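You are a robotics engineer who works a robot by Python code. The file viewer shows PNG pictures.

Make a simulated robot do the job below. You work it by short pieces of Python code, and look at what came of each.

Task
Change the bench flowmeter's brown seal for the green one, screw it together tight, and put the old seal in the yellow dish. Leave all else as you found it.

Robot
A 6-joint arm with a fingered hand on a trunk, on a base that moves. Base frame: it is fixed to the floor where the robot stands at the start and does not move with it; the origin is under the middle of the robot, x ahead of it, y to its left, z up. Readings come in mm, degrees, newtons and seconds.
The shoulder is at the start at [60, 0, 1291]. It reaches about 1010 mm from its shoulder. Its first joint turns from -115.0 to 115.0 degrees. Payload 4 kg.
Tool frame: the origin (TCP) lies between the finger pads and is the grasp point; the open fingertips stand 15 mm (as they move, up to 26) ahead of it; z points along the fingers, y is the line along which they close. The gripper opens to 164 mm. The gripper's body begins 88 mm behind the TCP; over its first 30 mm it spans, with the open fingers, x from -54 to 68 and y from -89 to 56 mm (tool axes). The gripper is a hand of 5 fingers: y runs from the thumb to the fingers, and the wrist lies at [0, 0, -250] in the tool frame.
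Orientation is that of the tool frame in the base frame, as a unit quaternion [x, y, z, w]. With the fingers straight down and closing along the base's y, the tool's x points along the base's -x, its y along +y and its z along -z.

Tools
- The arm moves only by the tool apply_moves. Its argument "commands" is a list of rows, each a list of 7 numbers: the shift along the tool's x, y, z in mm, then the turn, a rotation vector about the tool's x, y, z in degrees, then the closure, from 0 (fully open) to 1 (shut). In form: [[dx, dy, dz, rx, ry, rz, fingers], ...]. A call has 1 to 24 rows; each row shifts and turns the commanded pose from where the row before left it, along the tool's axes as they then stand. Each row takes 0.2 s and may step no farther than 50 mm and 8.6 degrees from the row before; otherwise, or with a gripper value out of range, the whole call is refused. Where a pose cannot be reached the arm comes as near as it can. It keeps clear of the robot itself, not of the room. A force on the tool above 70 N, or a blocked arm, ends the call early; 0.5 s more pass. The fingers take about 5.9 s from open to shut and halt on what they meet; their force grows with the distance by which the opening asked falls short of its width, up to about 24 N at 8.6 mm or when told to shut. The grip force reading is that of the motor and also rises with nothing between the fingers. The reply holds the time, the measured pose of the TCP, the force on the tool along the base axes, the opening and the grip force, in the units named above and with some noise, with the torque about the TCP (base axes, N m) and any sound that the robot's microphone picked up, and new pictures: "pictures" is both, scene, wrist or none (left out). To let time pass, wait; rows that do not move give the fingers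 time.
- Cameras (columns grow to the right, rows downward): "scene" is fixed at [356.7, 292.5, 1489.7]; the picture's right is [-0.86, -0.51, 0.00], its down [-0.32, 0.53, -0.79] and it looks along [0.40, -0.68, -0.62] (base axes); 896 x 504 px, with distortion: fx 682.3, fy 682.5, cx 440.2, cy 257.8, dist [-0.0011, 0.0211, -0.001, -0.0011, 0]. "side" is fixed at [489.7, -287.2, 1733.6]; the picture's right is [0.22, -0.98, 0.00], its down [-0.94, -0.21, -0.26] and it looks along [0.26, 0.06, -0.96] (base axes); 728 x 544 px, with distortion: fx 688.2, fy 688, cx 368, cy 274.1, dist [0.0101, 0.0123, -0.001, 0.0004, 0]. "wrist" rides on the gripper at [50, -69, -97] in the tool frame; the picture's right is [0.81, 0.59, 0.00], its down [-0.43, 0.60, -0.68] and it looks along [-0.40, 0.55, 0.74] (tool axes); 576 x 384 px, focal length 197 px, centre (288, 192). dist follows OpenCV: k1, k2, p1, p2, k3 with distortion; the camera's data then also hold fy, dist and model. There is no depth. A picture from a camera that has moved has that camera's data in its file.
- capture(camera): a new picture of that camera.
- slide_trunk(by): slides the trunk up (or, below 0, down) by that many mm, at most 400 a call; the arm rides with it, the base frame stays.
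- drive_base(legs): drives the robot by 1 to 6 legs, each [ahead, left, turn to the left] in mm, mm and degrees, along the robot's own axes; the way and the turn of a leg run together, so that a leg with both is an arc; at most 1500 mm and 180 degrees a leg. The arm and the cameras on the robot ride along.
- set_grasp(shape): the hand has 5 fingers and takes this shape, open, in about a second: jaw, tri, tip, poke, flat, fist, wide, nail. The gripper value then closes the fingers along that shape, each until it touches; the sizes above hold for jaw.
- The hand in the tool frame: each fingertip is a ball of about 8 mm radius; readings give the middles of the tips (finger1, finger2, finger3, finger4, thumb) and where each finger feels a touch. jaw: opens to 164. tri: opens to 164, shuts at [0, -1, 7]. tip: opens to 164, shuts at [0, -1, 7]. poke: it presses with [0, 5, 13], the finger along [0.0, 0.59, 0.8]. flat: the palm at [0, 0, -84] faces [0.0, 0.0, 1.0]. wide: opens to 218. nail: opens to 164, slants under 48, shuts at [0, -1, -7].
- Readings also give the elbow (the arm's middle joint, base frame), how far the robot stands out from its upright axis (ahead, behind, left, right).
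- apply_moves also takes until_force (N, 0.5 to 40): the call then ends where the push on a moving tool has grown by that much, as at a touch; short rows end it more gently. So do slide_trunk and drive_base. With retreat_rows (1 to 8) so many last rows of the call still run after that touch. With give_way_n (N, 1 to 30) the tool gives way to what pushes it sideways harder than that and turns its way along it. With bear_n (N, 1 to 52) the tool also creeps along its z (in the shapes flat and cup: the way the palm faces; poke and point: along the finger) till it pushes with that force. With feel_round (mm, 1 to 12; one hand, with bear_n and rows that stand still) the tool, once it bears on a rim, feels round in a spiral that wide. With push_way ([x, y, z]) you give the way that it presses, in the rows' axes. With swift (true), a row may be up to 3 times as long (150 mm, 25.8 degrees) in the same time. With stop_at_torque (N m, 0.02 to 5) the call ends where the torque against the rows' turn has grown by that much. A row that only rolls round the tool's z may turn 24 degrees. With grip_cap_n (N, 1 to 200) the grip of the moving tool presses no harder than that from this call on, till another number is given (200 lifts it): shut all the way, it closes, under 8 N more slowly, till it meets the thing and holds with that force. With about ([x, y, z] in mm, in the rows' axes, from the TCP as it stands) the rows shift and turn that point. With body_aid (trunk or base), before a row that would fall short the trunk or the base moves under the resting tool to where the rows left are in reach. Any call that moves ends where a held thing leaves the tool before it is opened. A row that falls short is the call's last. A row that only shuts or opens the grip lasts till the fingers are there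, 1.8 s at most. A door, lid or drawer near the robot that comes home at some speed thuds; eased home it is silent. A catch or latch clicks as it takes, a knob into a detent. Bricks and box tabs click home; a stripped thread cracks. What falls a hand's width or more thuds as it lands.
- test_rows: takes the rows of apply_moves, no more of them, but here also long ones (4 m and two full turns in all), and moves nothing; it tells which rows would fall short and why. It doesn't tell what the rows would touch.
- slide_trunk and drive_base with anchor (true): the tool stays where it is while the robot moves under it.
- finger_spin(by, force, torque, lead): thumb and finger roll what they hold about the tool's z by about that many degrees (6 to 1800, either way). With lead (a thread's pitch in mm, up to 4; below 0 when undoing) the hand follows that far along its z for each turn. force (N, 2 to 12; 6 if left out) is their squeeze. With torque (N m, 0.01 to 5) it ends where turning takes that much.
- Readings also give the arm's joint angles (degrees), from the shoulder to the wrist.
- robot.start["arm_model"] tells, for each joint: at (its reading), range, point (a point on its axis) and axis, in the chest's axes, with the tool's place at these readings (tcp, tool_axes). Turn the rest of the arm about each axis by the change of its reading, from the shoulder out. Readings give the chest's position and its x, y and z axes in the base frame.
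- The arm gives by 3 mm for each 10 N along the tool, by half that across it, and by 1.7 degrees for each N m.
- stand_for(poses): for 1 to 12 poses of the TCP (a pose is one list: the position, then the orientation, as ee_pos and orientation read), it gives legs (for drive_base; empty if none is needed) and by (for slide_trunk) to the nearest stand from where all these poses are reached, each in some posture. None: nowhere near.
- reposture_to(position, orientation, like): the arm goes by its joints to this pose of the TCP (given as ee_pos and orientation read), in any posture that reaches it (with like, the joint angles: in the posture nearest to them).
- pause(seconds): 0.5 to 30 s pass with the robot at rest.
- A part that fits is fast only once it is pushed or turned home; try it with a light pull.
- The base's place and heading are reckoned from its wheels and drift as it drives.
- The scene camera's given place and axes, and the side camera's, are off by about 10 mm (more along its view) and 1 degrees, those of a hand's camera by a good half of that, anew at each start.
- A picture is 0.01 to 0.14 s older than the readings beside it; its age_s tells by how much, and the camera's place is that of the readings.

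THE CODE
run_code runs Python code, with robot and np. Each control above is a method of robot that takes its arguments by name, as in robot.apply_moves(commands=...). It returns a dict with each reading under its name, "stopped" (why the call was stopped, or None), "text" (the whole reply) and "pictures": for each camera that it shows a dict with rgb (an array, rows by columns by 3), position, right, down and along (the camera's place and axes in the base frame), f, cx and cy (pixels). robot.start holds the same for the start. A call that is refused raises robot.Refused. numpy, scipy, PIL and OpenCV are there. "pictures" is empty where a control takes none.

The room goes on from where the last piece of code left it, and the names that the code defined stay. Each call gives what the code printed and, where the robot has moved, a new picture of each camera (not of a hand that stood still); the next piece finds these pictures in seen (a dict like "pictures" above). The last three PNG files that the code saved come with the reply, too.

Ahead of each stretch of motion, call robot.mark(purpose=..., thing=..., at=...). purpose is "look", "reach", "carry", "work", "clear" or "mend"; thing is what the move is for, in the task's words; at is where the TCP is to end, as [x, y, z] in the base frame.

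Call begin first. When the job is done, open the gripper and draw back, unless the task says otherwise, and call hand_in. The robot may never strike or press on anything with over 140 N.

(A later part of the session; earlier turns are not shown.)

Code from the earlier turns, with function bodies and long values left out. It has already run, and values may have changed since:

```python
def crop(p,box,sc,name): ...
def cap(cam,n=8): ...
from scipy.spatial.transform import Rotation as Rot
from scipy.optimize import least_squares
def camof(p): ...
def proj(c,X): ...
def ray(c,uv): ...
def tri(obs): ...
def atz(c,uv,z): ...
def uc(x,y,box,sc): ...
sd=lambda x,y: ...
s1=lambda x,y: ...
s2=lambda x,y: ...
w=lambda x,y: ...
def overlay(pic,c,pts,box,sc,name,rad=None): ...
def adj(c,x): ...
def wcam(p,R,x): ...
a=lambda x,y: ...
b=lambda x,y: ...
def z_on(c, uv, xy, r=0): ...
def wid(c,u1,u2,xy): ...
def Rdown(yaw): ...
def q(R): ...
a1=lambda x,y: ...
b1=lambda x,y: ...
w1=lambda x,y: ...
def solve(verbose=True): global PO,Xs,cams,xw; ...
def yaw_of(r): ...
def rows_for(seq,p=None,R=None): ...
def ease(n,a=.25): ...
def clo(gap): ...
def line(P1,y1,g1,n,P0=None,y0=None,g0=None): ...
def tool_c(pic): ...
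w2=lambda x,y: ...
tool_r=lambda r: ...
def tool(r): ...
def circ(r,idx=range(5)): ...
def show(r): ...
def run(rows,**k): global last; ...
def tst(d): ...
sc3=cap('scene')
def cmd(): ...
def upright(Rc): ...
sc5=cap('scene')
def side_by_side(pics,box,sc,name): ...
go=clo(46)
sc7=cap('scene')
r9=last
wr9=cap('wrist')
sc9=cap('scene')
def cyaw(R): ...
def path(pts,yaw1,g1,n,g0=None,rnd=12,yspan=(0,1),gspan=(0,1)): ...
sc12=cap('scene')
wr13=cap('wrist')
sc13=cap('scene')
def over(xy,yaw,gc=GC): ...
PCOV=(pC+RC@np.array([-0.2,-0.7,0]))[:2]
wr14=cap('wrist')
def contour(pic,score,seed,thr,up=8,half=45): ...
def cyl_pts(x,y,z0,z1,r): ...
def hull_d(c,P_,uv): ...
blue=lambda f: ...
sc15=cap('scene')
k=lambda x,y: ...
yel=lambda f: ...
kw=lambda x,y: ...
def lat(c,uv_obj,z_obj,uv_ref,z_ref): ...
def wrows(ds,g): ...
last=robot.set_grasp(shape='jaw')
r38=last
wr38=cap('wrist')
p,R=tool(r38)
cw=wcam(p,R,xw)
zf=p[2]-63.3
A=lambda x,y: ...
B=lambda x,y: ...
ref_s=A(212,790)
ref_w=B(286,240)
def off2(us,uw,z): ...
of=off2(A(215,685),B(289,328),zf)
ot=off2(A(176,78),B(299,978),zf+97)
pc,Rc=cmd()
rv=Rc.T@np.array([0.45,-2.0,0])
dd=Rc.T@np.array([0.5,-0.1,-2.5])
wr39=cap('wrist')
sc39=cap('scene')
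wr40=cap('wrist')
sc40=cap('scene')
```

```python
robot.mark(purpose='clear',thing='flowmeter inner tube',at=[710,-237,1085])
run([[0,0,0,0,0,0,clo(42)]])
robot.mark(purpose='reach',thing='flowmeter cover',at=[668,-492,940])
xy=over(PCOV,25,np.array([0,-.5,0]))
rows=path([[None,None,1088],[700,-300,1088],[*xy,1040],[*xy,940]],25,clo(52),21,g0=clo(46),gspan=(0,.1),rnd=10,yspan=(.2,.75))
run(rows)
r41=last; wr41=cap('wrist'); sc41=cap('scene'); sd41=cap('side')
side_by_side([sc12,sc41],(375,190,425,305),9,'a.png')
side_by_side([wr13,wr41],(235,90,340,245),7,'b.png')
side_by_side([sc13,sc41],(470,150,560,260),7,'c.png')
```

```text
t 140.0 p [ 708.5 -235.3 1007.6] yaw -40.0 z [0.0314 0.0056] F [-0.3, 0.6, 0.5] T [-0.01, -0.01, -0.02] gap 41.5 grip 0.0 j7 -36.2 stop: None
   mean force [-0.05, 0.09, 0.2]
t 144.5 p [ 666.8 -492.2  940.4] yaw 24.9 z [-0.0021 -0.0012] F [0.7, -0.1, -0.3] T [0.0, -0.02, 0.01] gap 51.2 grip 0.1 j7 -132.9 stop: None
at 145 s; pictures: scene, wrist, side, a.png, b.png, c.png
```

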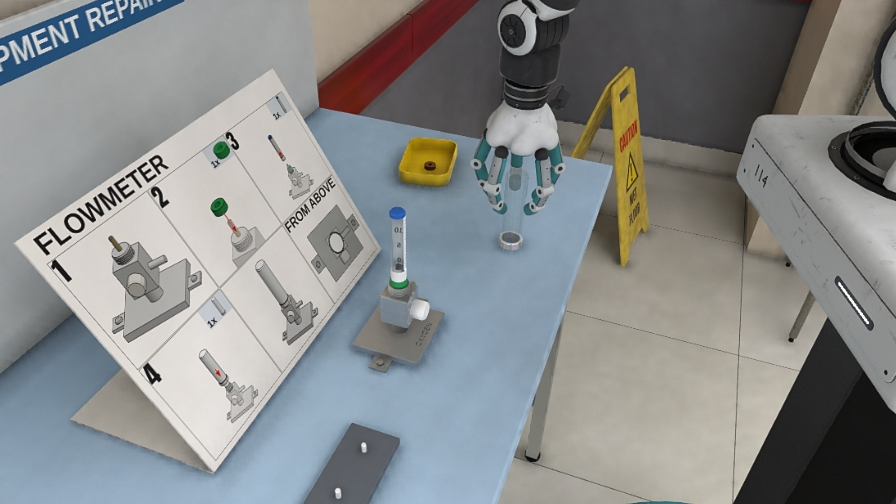

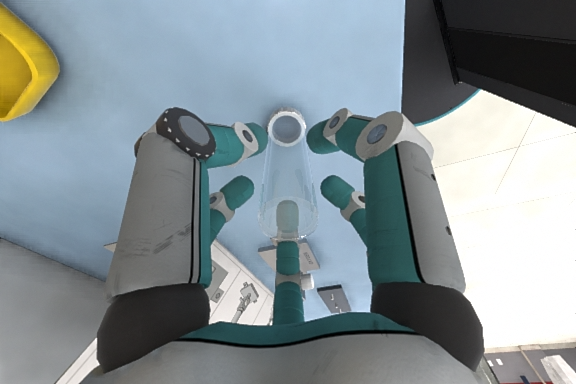

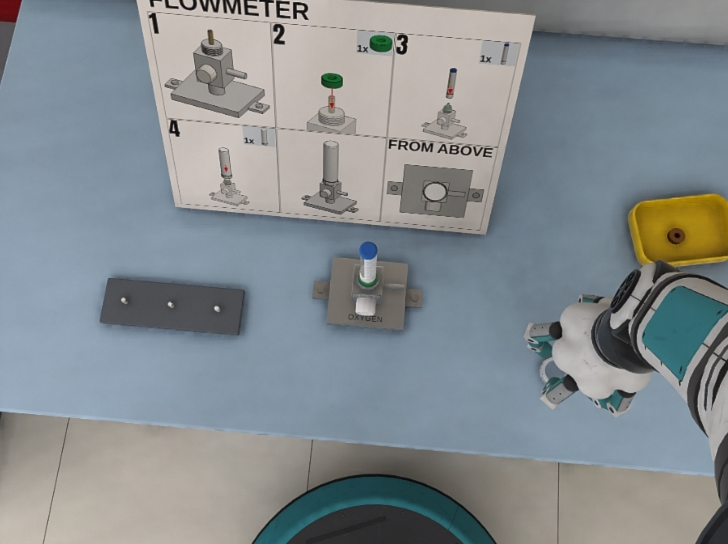

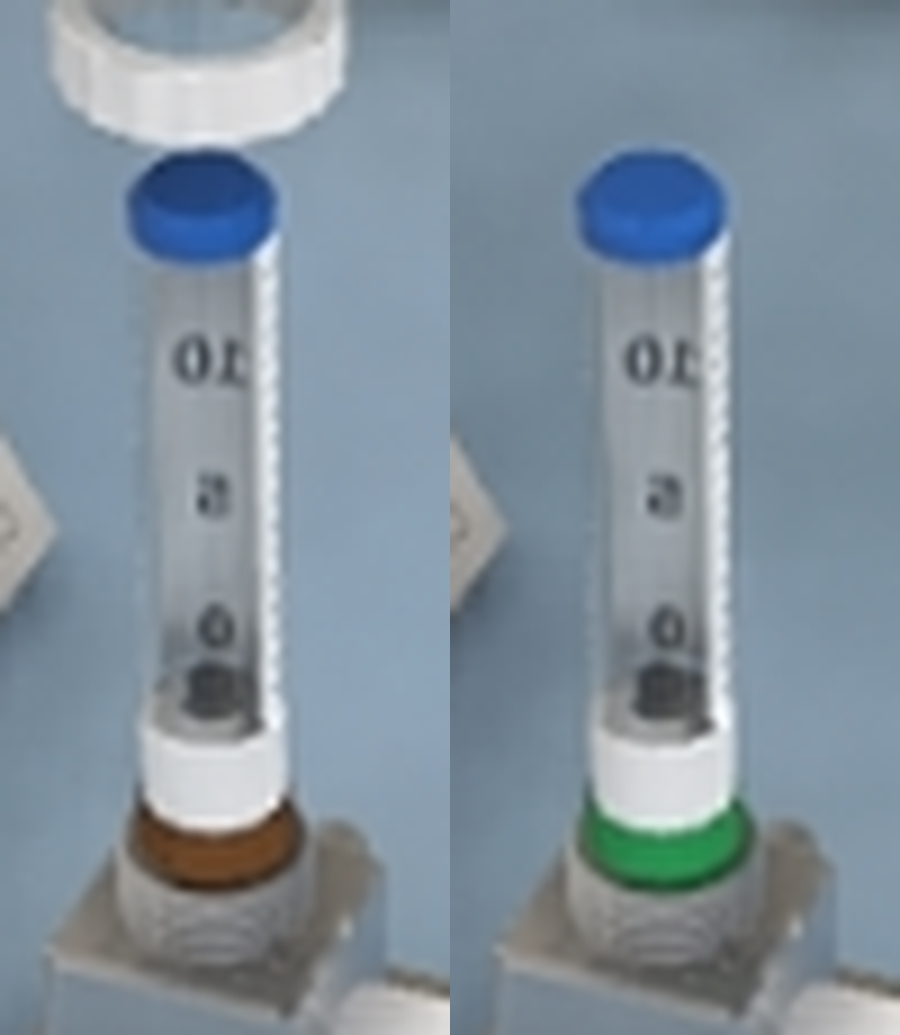

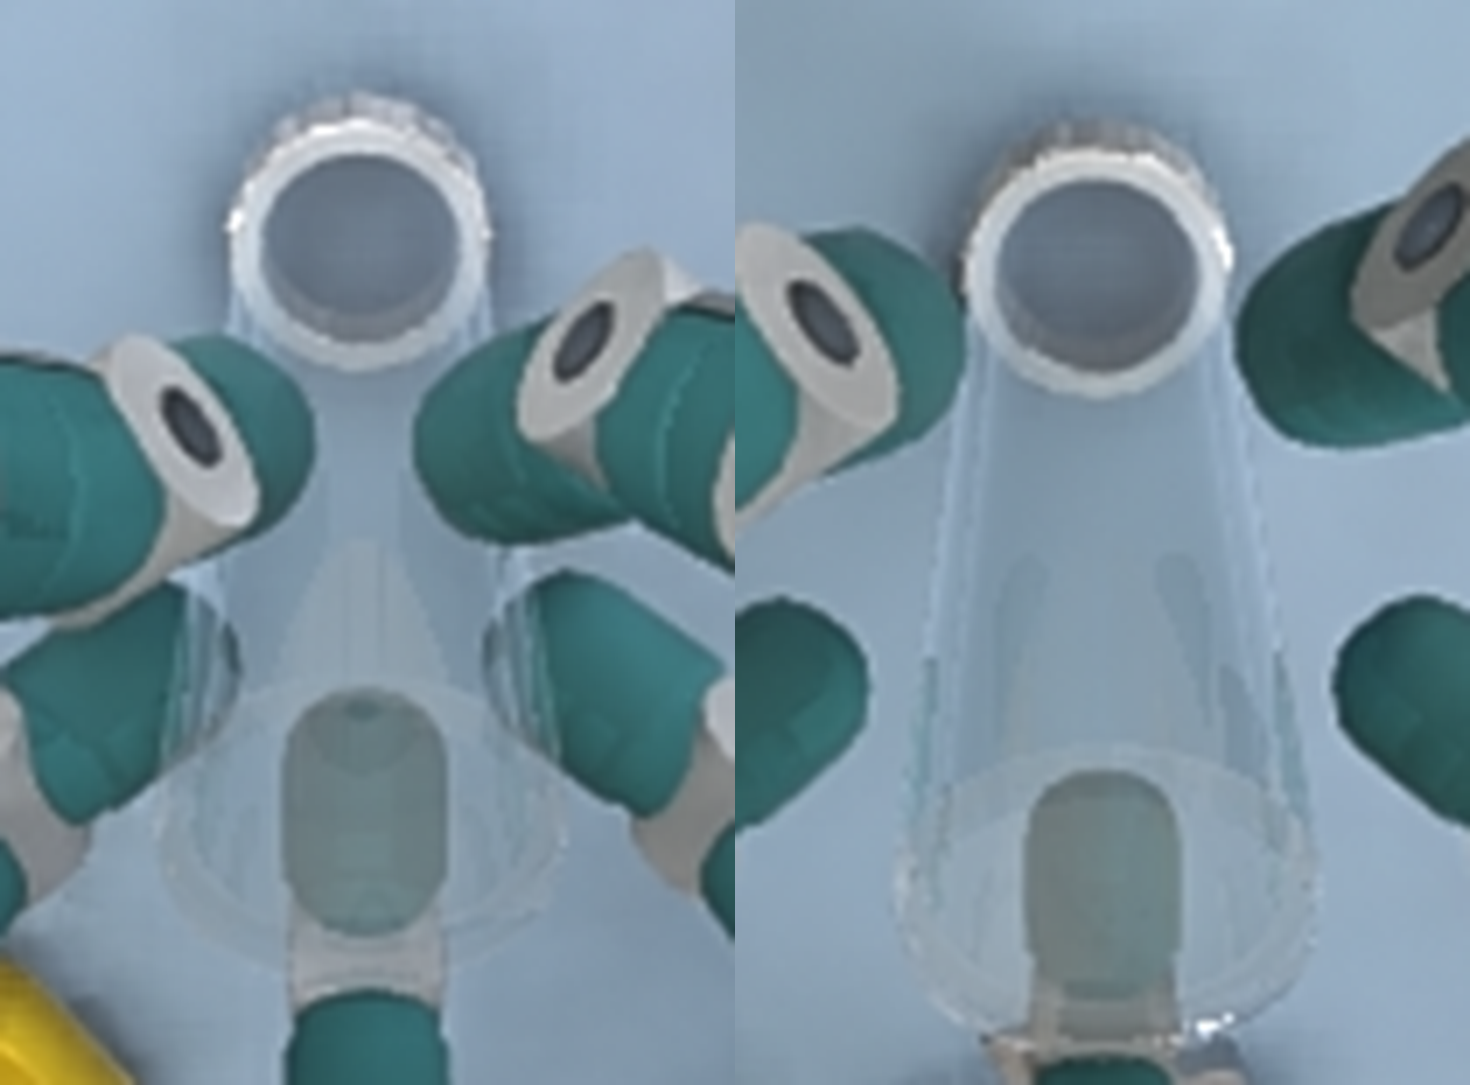

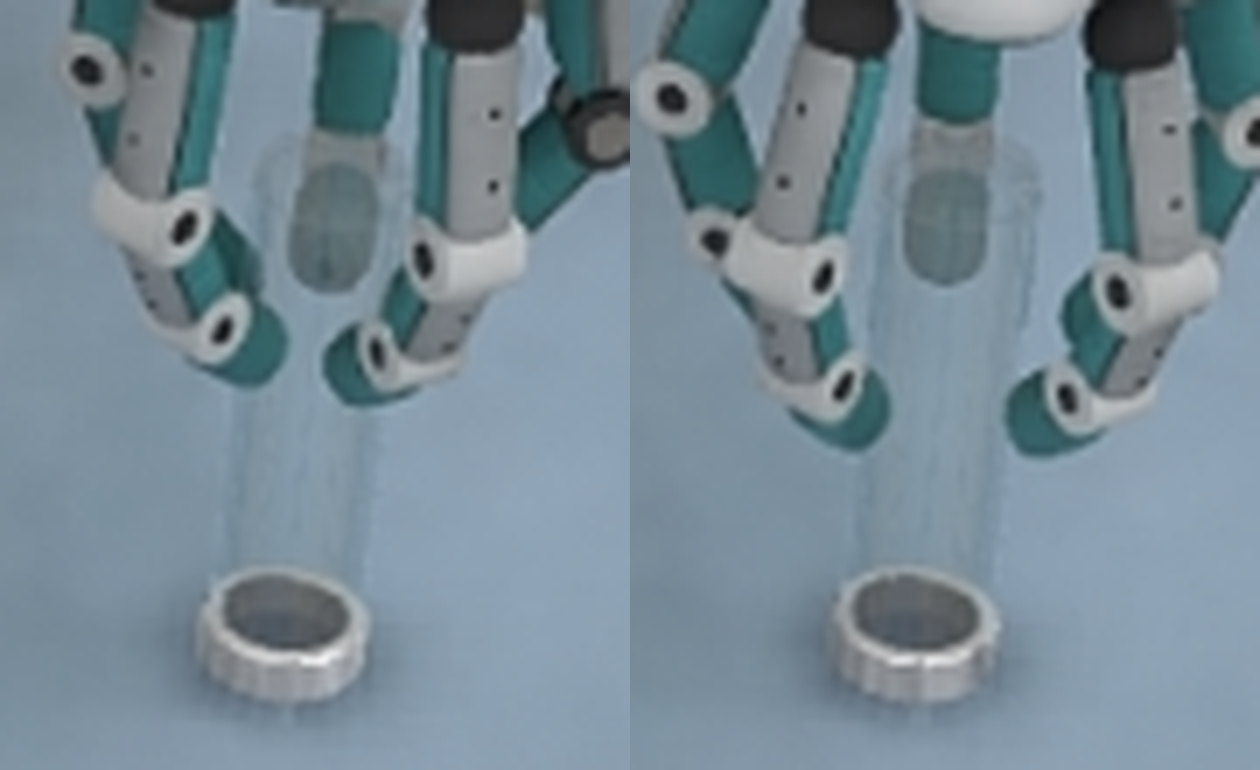

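```python
run([[0,0,0,0,0,0,1.]],grip_cap_n=200); circ(last)
assert all(t_ is not None for t_ in last['touch'])
zgrip=tool(last)[0][2]
robot.mark(purpose='carry',thing='flowmeter cover',at=[711,-237,1020])
xy=over([711.0,-237.0],86,np.array([0,-.6,0]))
rows=path([[None,None,1000],[695,-330,1158],[*xy,1158],[*xy,1142]],86,1.,18,rnd=14,yspan=(.15,.85))
print(robot.test_rows(commands=rows)['text'])
run(rows); circ(last)
r42=last; wr42=cap('wrist'); sc42=cap('scene')
side_by_side([sc12,sc42],(365,80,430,230),6,'a.png')
side_by_side([wr41,wr42],(235,60,340,245),6,'b.png')
```

```text
t 146.2 p [ 666.6 -491.7  939.9] yaw 24.9 z [-0.0015 -0.0014] F [-0.9, 0.3, -0.6] T [0.03, 0.01, 0.01] gap 29.7 grip 16.5 j7 -132.9 stop: None
   mean force [-0.13, -0.02, 0.25]
   touch [[15.2, -5.5, 5.7], [9.9, 14.2, 5.8], [-10.2, 14.7, 5.6], [-15.6, -5.3, 5.7], [-1.4, -17.5, 5.8]]
   circle tool [-0.31 -0.21 21.42] res [ 0.11 -0.29  0.37 -0.29  0.1 ] tipz [5.9 4.9 6.1 5.7 5.2] world [ 666.92 -491.78  934.3 ]
every row is in reach
fingertips at the last pose, as now bent (base frame): [[716.0, -258.0, 1137.0], [693.0, -249.0, 1137.0], [694.0, -223.0, 1137.0], [718.0, -217.0, 1137.0], [732.0, -239.0, 1137.0]]
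t 150.2 p [ 711.6 -234.8 1141.8] yaw 86.1 z [-0.0004  0.005 ] F [-0.2, 0.3, 0.1] T [0.03, -0.03, 0.0] gap 29.7 grip 16.3 j7 -162.7 stop: None
   touch [[15.2, -4.2, 5.6], [8.4, 13.9, 6.1], [-9.7, 14.3, 5.8], [-16.5, -5.0, 5.6], [-0.7, -17.4, 6.2]]
   circle tool [-0.06  0.03 21.55] res [-0.16  0.07  0.04 -0.13  0.19] tipz [5.9 5.5 7.1 5.7 5.2] world [ 711.56 -234.75 1135.92]
at 150 s; pictures: scene, wrist, side, a.png, b.png
```

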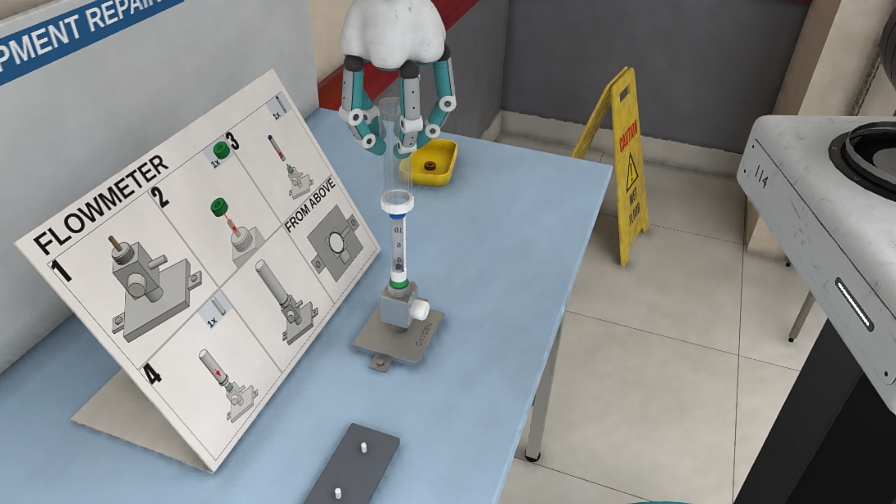

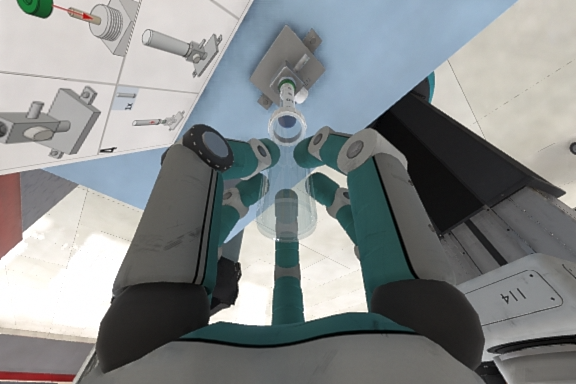

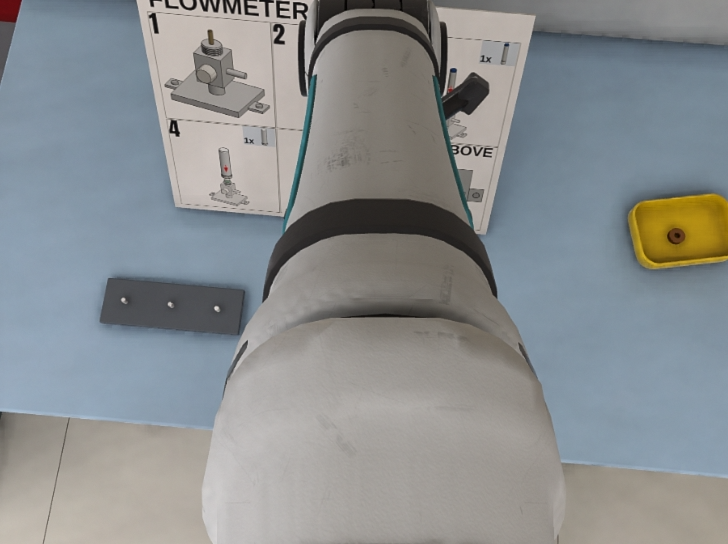

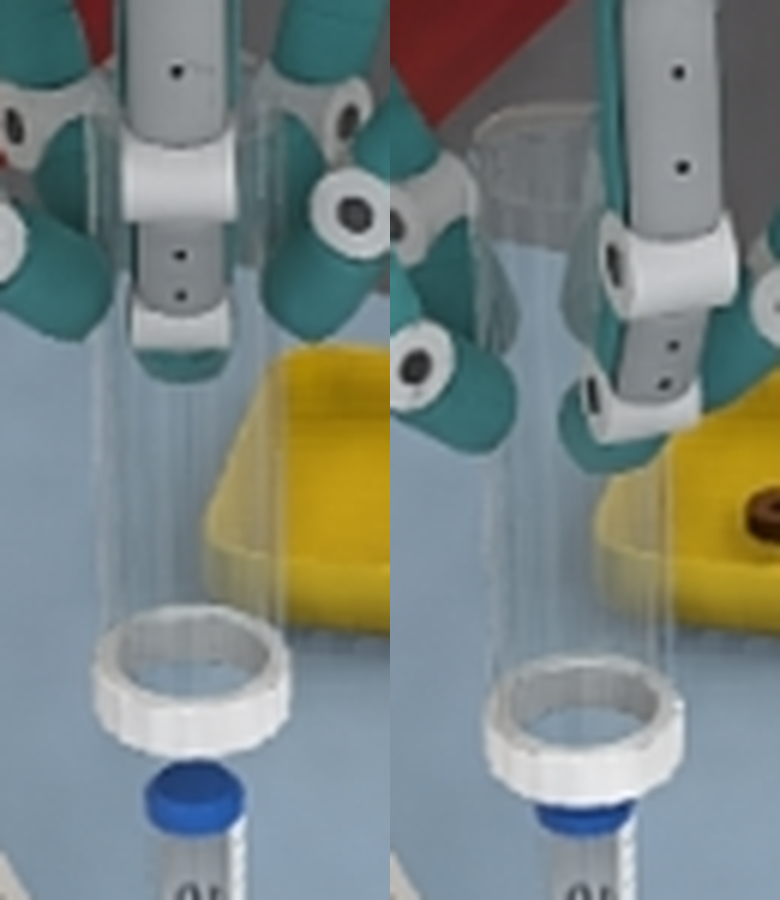

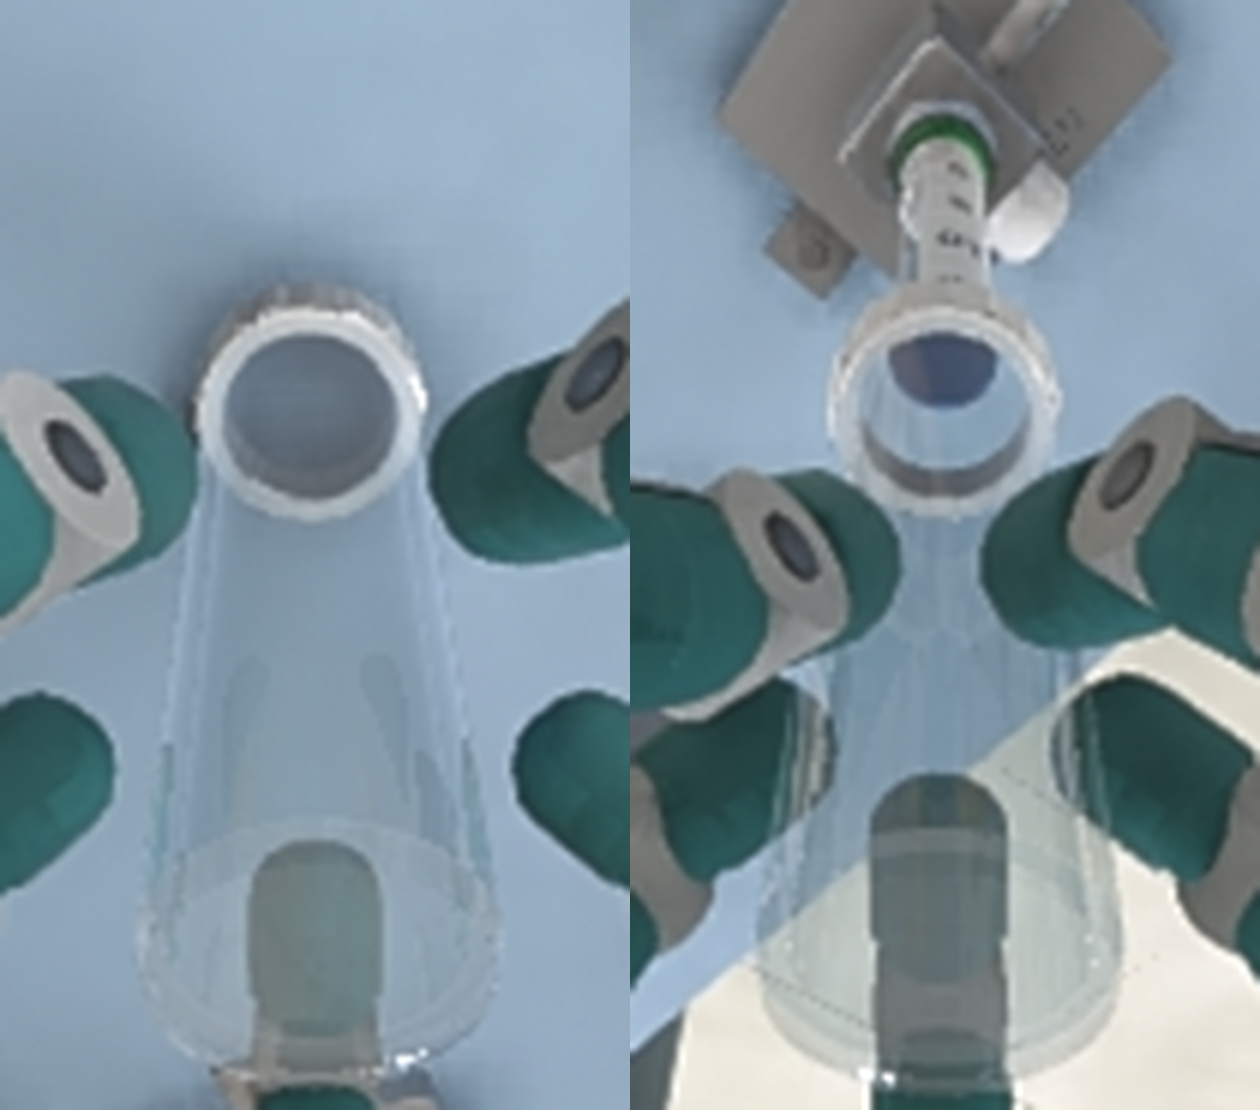

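```python
p,R=tool(r42); cw=wcam(p,R,xw)
ring=atz(cw,uc(314,413,(235,60),6),p[2]-89.5+12); capc=atz(cw,uc(314,408,(235,60),6),1042)
d=(ring-cw['pos'])[:2]; d/=np.linalg.norm(d); capc[:2]-=d*9.0
print(ring,capc,(ring-capc)[:2])
assert np.linalg.norm((ring-capc)[:2])<3
run(wrows([[-.3,-.2,-4],[0,0,-5],[0,0,-5],[0,0,-5]],1.),until_force=2.5)
if last['stopped'] is None:
    run(path([[None,None,1031]],None,1.,10))
r43=last; wr43=cap('wrist'); sc43=cap('scene'); circ(last); print(cmd()[0])
side_by_side([sc9,sc43],(370,190,430,310),8,'a.png')
side_by_side([wr9,wr43],(235,60,340,245),6,'b.png')
```

```text
[ 712.10270972 -235.03328669 1064.30210529] [ 711.65190796 -234.67620557 1042.        ] [ 0.45080176 -0.35708112]
t 151.5 p [ 708.7 -235.9 1123.2] yaw 86.0 z [-0.0014  0.0047] F [0.0, -0.6, -1.0] T [0.03, 0.01, 0.01] gap 29.7 grip 16.4 j7 -162.8 stop: None
   touch [[15.1, -4.9, 6.2], [8.5, 14.4, 6.2], [-10.8, 14.3, 7.3], [-16.1, -5.0, 5.9], [-1.0, -17.0, 6.5]]
t 153.9 p [ 710.2 -234.9 1031.7] yaw 86.0 z [-0.0008  0.0068] F [0.2, -0.3, -0.6] T [0.0, -0.02, -0.03] gap 29.9 grip 16.4 j7 -162.9 stop: None
   touch [[15.2, -4.7, 6.8], [9.2, 13.8, 6.3], [-9.9, 14.4, 6.4], [-16.2, -5.8, 6.3], [-0.1, -17.6, 6.2]]
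   circle tool [-0.08 -0.07 21.49] res [-0.12  0.04  0.05 -0.12  0.15] tipz [5.9 5.8 6.6 5.7 5.2] world [ 710.26 -234.8  1025.89]
[ 710.35  -237.45  1031.465]
at 154 s; pictures: scene, wrist, side, a.png, b.png
```

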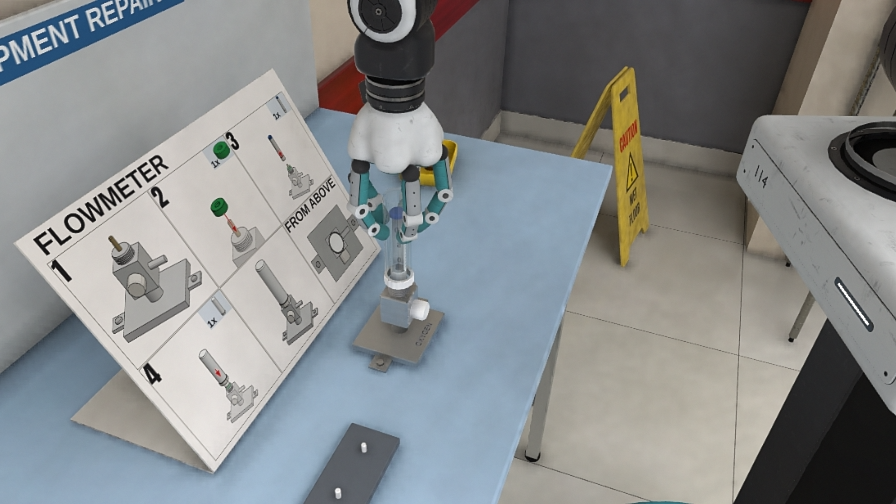

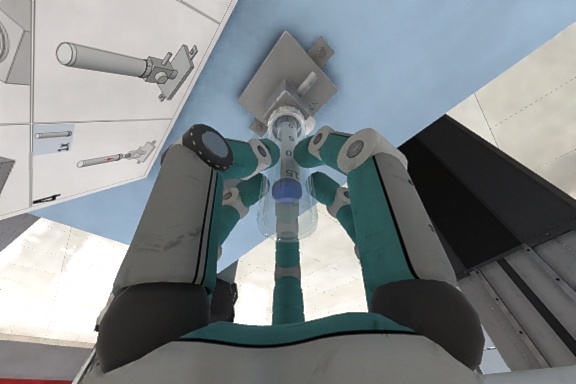

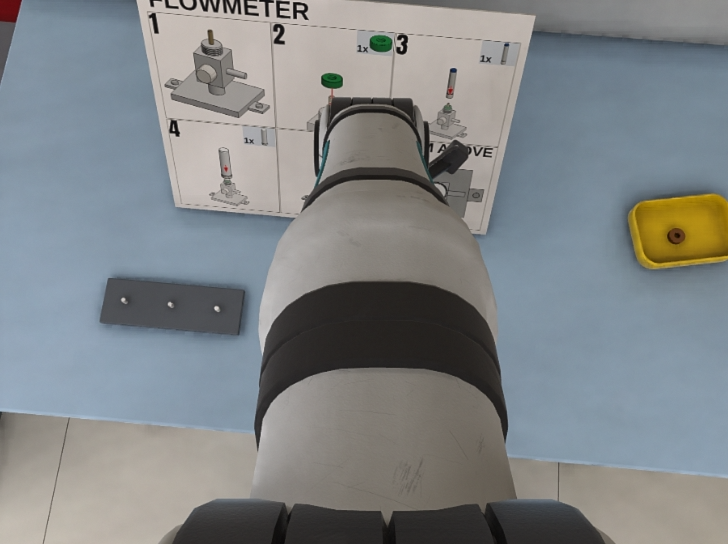

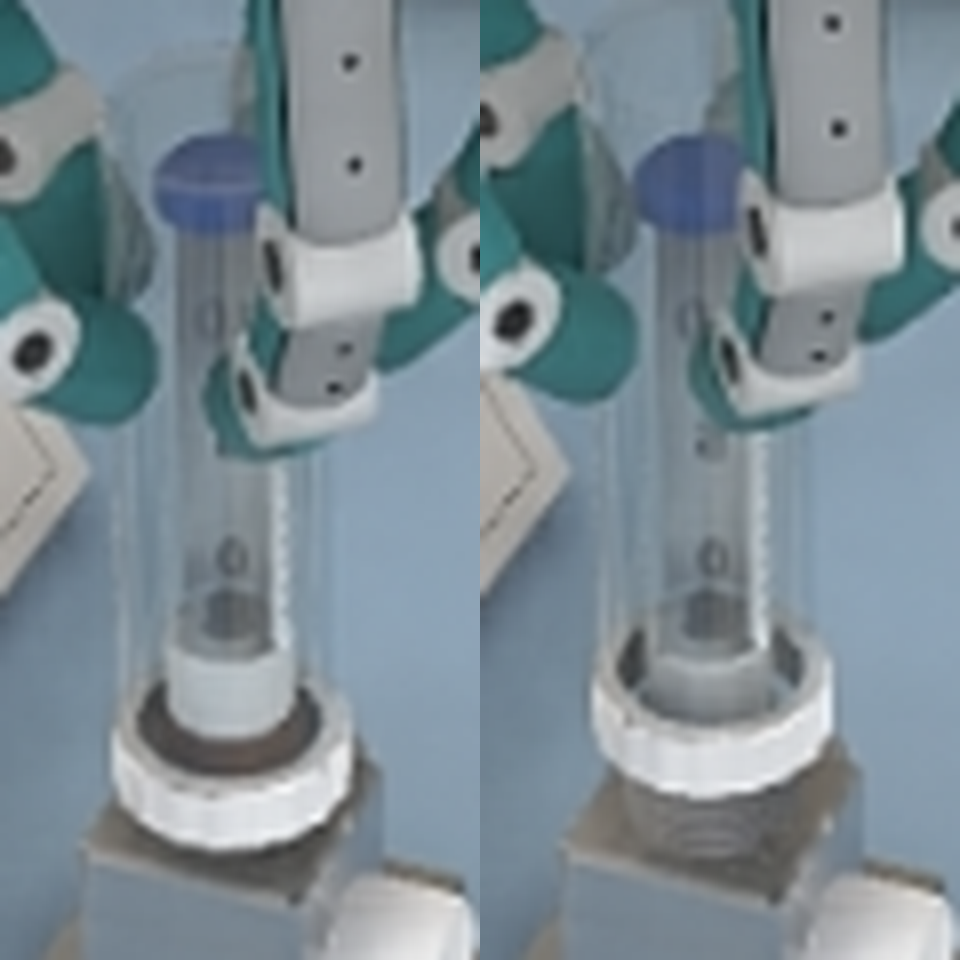

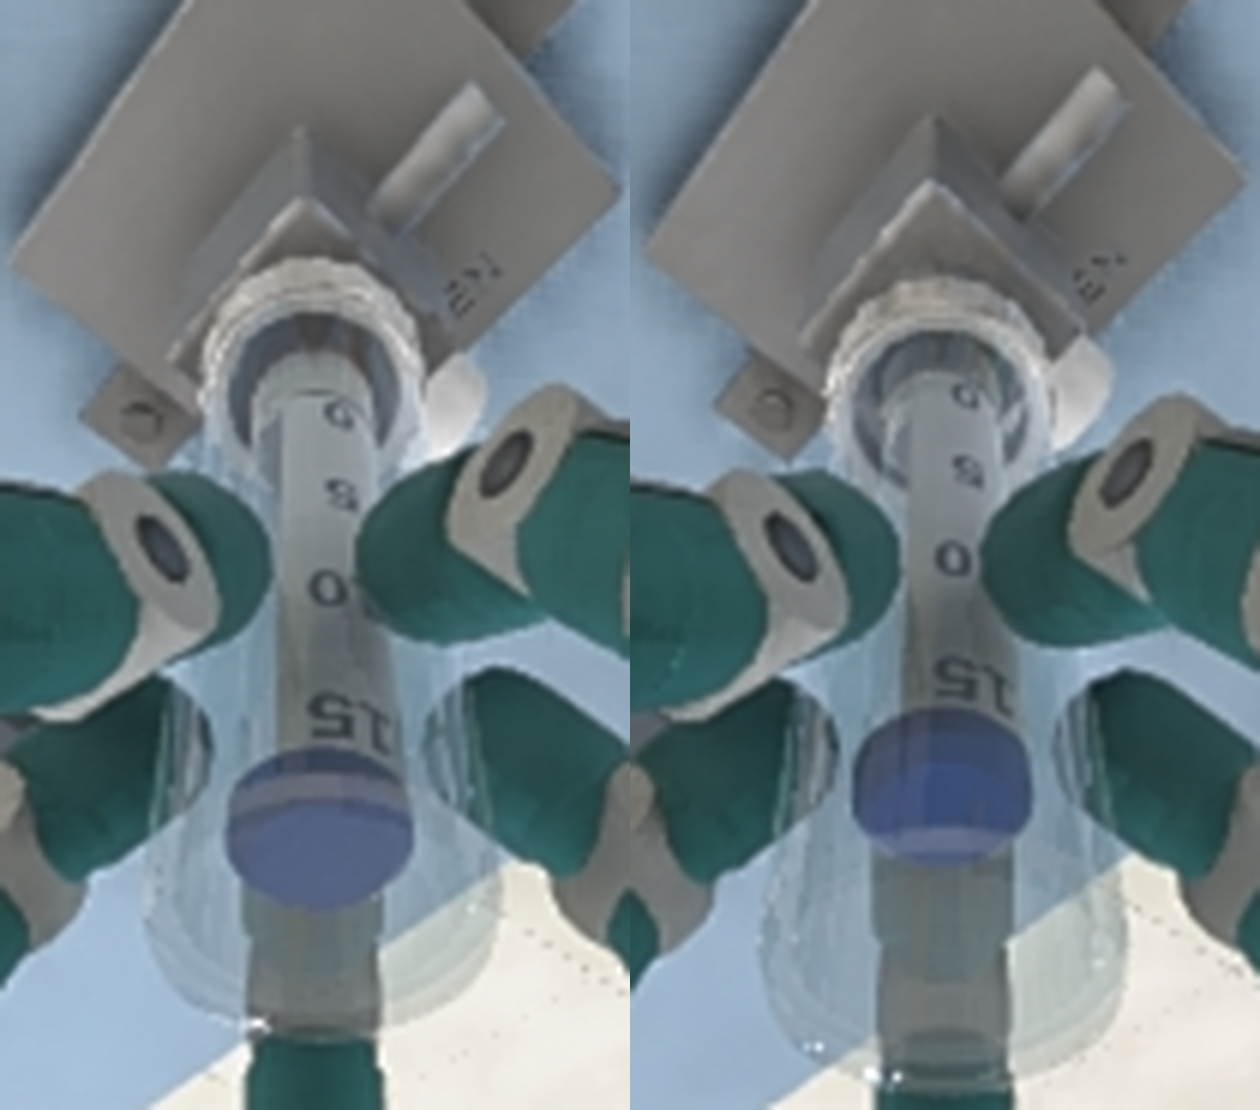

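```python
def pnp(r_,obs):
    p,R=tool(r_)
    def mk(x): return wcam(p+x[:3],Rot.from_rotvec(np.radians(x[3:])).as_matrix()@R,xw)
    s=least_squares(lambda x:np.concatenate([x/[1,1,1,.25,.25,.25]]+[(proj(mk(x),Xs[n])[0]-uv)/.3 for n,uv in obs.items()]),np.zeros(6))
    print('pnp',s.x.round(2),s.fun[6:].round(1)); return mk(s.x),p+s.x[:3]
W=lambda x,y: uc(x,y,(235,60),6); A=lambda x,y: uc(x,y,(370,190),8)
c9,p9=pnp(r9,dict(plate_bl=W(10,262),plate_fr=W(622,187),bolt_l=W(141,424),blue=W(320,848)))
c43,p43=pnp(r43,dict(plate_bl=W(15,250),plate_fr=W(615,178),bolt_l=W(142,408),blue=W(312,804)))
X9=tri([(c9,W(315,392)),(cams['sc'],A(231,722))]); X43=tri([(c43,W(314,413)),(cams['sc'],A(231,668))])
print(X9,X43,X43[0]-X9[0],p43)
```

```text
pnp [-0.23  0.22  1.45  0.18  0.11 -0.24] [-1.4 -0.   1.3  0.7 -0.3  0.1  0.1 -0.2]
pnp [-0.26 -2.    0.82  0.17  0.19  0.21] [-1.6  0.   1.5 -0.4  0.3  1.5  0.2 -0.5]
(array([ 710.45340031, -236.55965449,  941.04002808]), [array([-0., -0.]), array([ 0., -0.])]) (array([ 709.53937601, -235.8783492 ,  952.71084803]), [array([-0.3, -0.1]), array([ 0.2, -0. ])]) [-0.9140243   0.68130529 11.67081995] [ 709.93618185 -236.92503962 1032.54288494]
at 154 s; pictures: none, as the robot has not moved
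```

```python
run(wrows([[.8,-.6,-1.5]]+[[0,0,-1.5]]*10,1.),until_force=3); print(cmd()[0]); circ(last)
r44=last; wr44=cap('wrist'); sc44=cap('scene')
side_by_side([sc3,sc9,sc44],(375,250,425,310),10,'a.png')
side_by_side([wr9,wr44],(235,60,340,245),6,'b.png')
```

```text
t 156.3 p [ 710.  -236.8 1020.3] yaw 86.1 z [-0.0007  0.0032] F [0.3, -1.4, -0.4] T [0.0, 0.0, 0.02] gap 29.9 grip 16.9 j7 -162.9 stop: stopped in row 10: the force on the tool changed by as much as was asked; the commanded pose now lies on the row's line, as far along as the tool got
   touch [[14.8, -5.2, 6.3], [9.1, 14.1, 6.6], [-9.4, 13.4, 6.5], [-15.2, -5.2, 6.0], [-1.8, -17.3, 5.6]]
   stopped in row 10 the force on the tool changed by as much as was asked; the commanded pose now lies on the row's line, as far along as the tool got
[ 710.95021518 -237.85021516 1020.45499999]
   circle tool [ 0.25  0.34 21.69] res [-0.48  0.43 -0.26 -0.03  0.35] tipz [5.9 6.1 6.6 6.6 5.2] world [ 709.63 -237.01 1014.24]
at 156 s; pictures: scene, wrist, side, a.png, b.png
```

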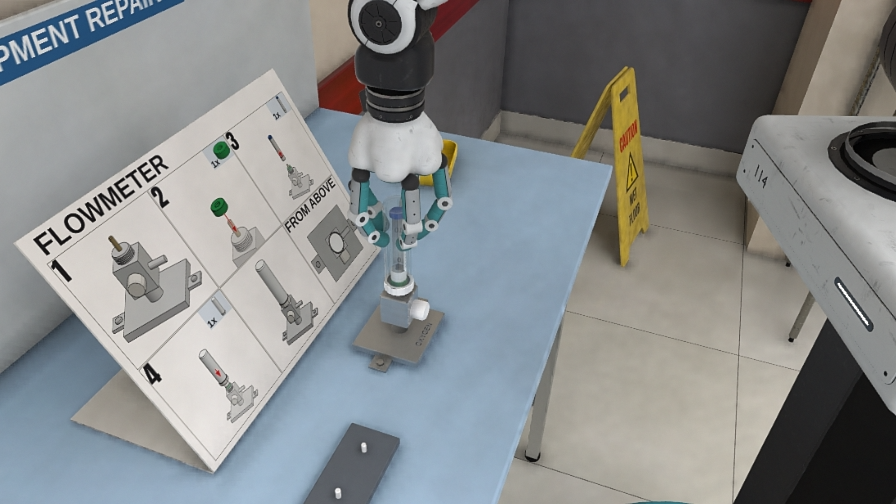

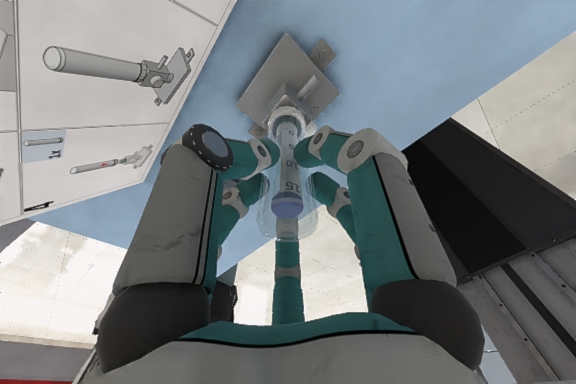

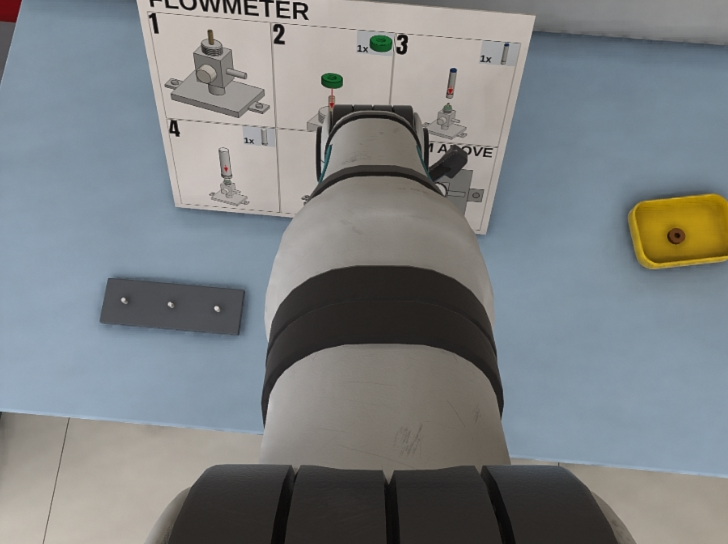

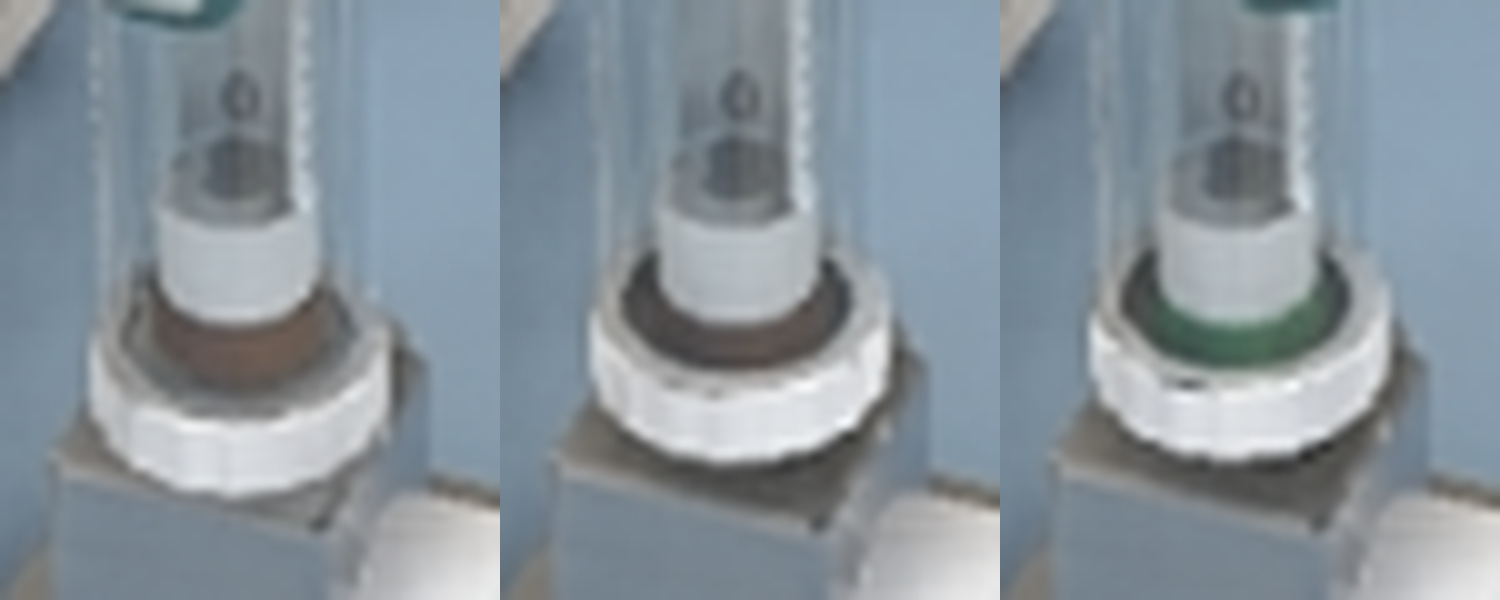

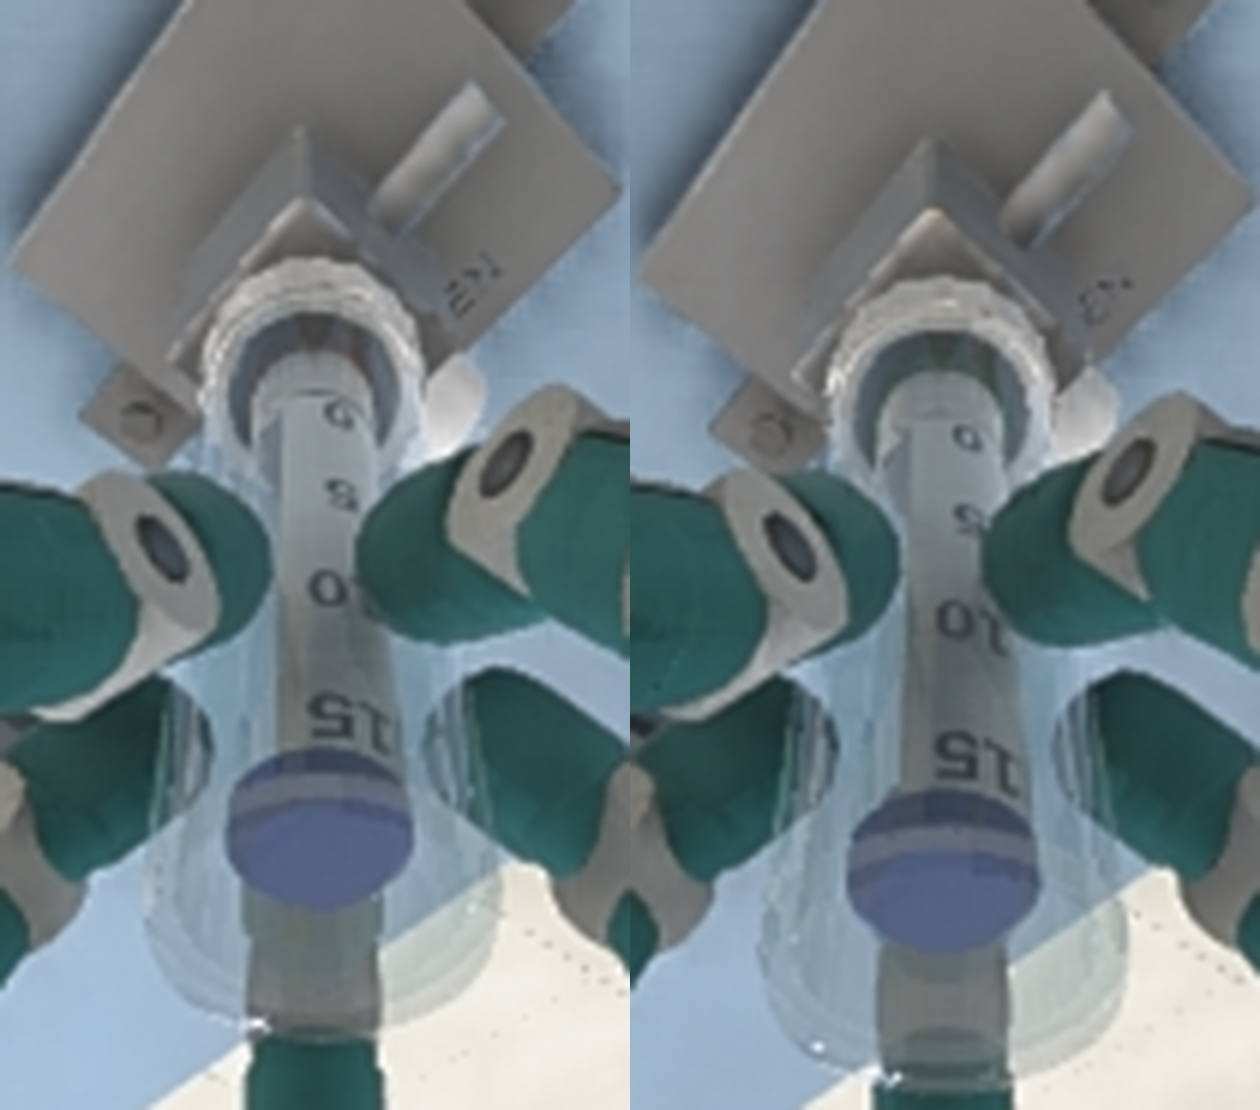

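```python
robot.mark(purpose='work',thing='flowmeter cover',at=[711,-237,1015])
r0_=wrows([[0.1,.6,0]],1.)[0]; r0_[5]=8
run([r0_]+[[0,0,0,0,0,316/19,1.]]*19,bear_n=4,stop_at_torque=0.3); circ(last); print(cmd()[0])
r45=last; wr45=cap('wrist'); sc45=cap('scene')
side_by_side([sc3,sc7,sc44,sc45],(378,260,422,310),9,'a.png')
```

```text
t 161.0 p [ 711.5 -237.2 1018.3] yaw -238.1 z [-0.0037 -0.0032] F [0.3, -1.7, 2.6] T [0.01, -0.01, 0.06] gap 30.3 grip 24.2 j7 161.8 stop: None
   touch [[15.0, -4.9, 5.6], [9.0, 13.6, 6.2], [-10.1, 13.8, 5.8], [-16.2, -6.1, 5.9], [-0.9, -16.9, 6.3]]
   circle tool [-0.07  0.12 21.3 ] res [ 0.13 -0.14  0.1  -0.02 -0.08] tipz [5.9 5.7 6.6 6.6 4.4] world [ 711.3  -237.19 1012.46]
[ 710.65020717 -237.25       1016.915     ]
at 161 s; pictures: scene, wrist, side, a.png
```

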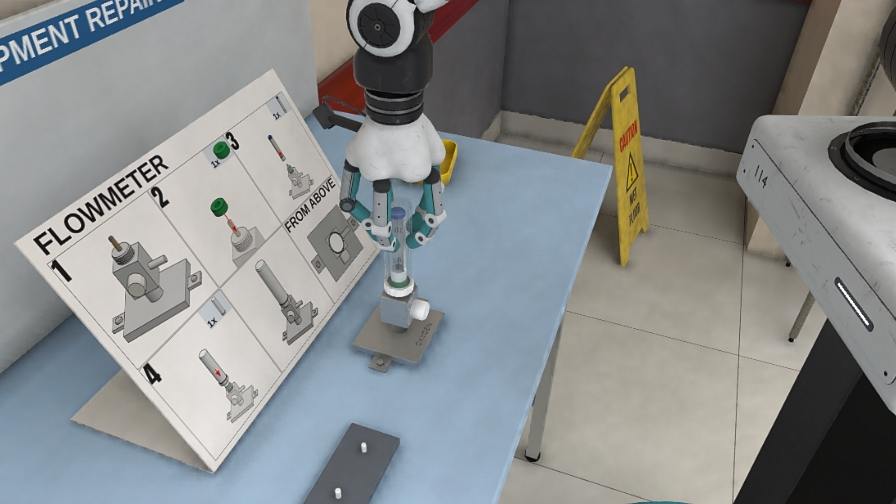

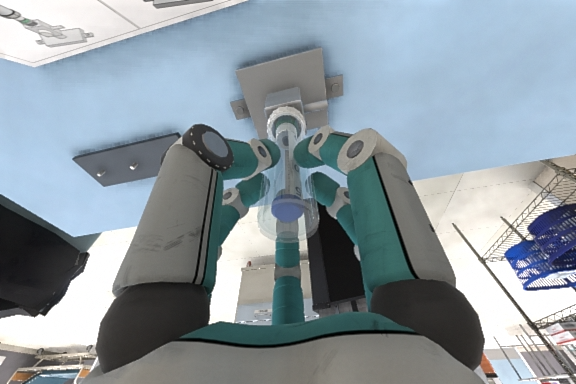

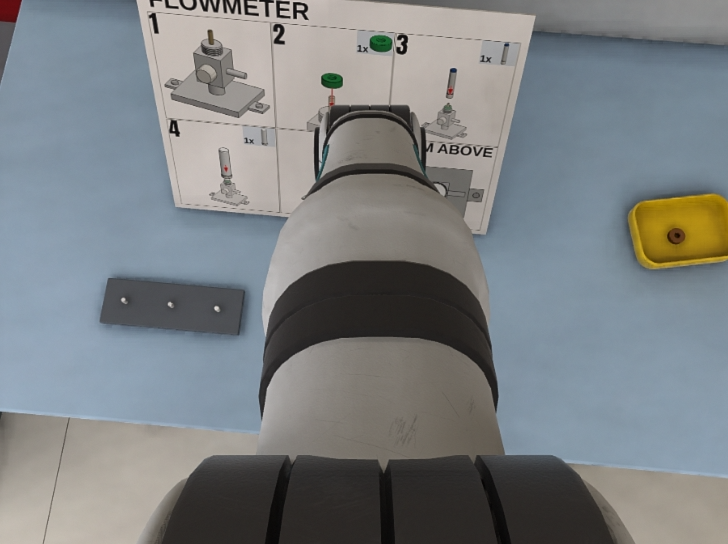

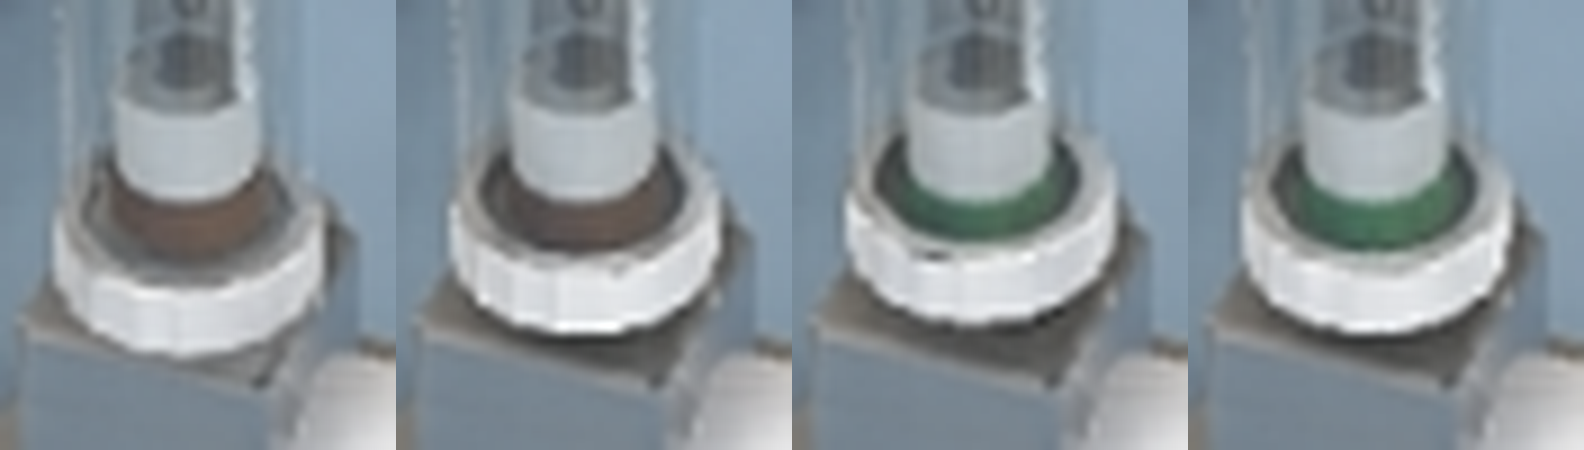

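```python
def rewind(deg=324,n=14):
    run([[0,0,0,0,0,0,go]]+[[0,0,0,0,0,-deg/n,go]]*n+[[0,0,0,0,0,0,1.]]); circ(last)
rewind()
run([[0,0,0,0,0,18,1.]]*18,bear_n=3,stop_at_torque=0.3,about=[0,-.3,6]); circ(last); print(cmd()[0])
r46=last; sc46=cap('scene')
side_by_side([sc3,sc5,sc45,sc46],(378,260,422,310),9,'a.png')
```

```text
t 167.2 p [ 711.2 -236.6 1016.2] yaw 85.9 z [-0.0009 -0.0069] F [0.5, -0.8, 0.1] T [-0.05, 0.01, -0.01] gap 27.4 grip 24.2 j7 -161.9 stop: None
   touch [[16.5, -5.0, 5.9], [9.6, 13.3, 7.0], [-9.5, 13.1, 6.0], [-16.3, -6.2, 6.0], [-0.5, -16.0, 7.1]]
   circle tool [-0.24  0.27 21.37] res [ 0.27 -0.05 -0.19  0.35 -0.39] tipz [5.9 6.4 6.6 6.1 7.3] world [ 710.93 -236.41 1009.72]
t 171.8 p [ 710.7 -235.8 1014.4] yaw -238.1 z [-0.0019  0.    ] F [0.9, -1.3, 2.7] T [-0.01, -0.06, 0.04] gap 27.5 grip 23.9 j7 161.7 stop: None
   touch [[16.0, -5.3, 6.1], [10.5, 12.7, 6.7], [-9.7, 12.7, 5.7], [-15.7, -5.5, 6.8], [-1.0, -16.9, 7.0]]
   circle tool [ 0.12  0.4  21.21] res [ 0.15 -0.14  0.09  0.01 -0.11] tipz [5.9 6.5 6.6 5.9 7.3] world [ 710.45 -236.1  1007.92]
[ 710.65022718 -237.65022716 1012.41499999]
at 172 s; pictures: scene, wrist, side, a.png
```

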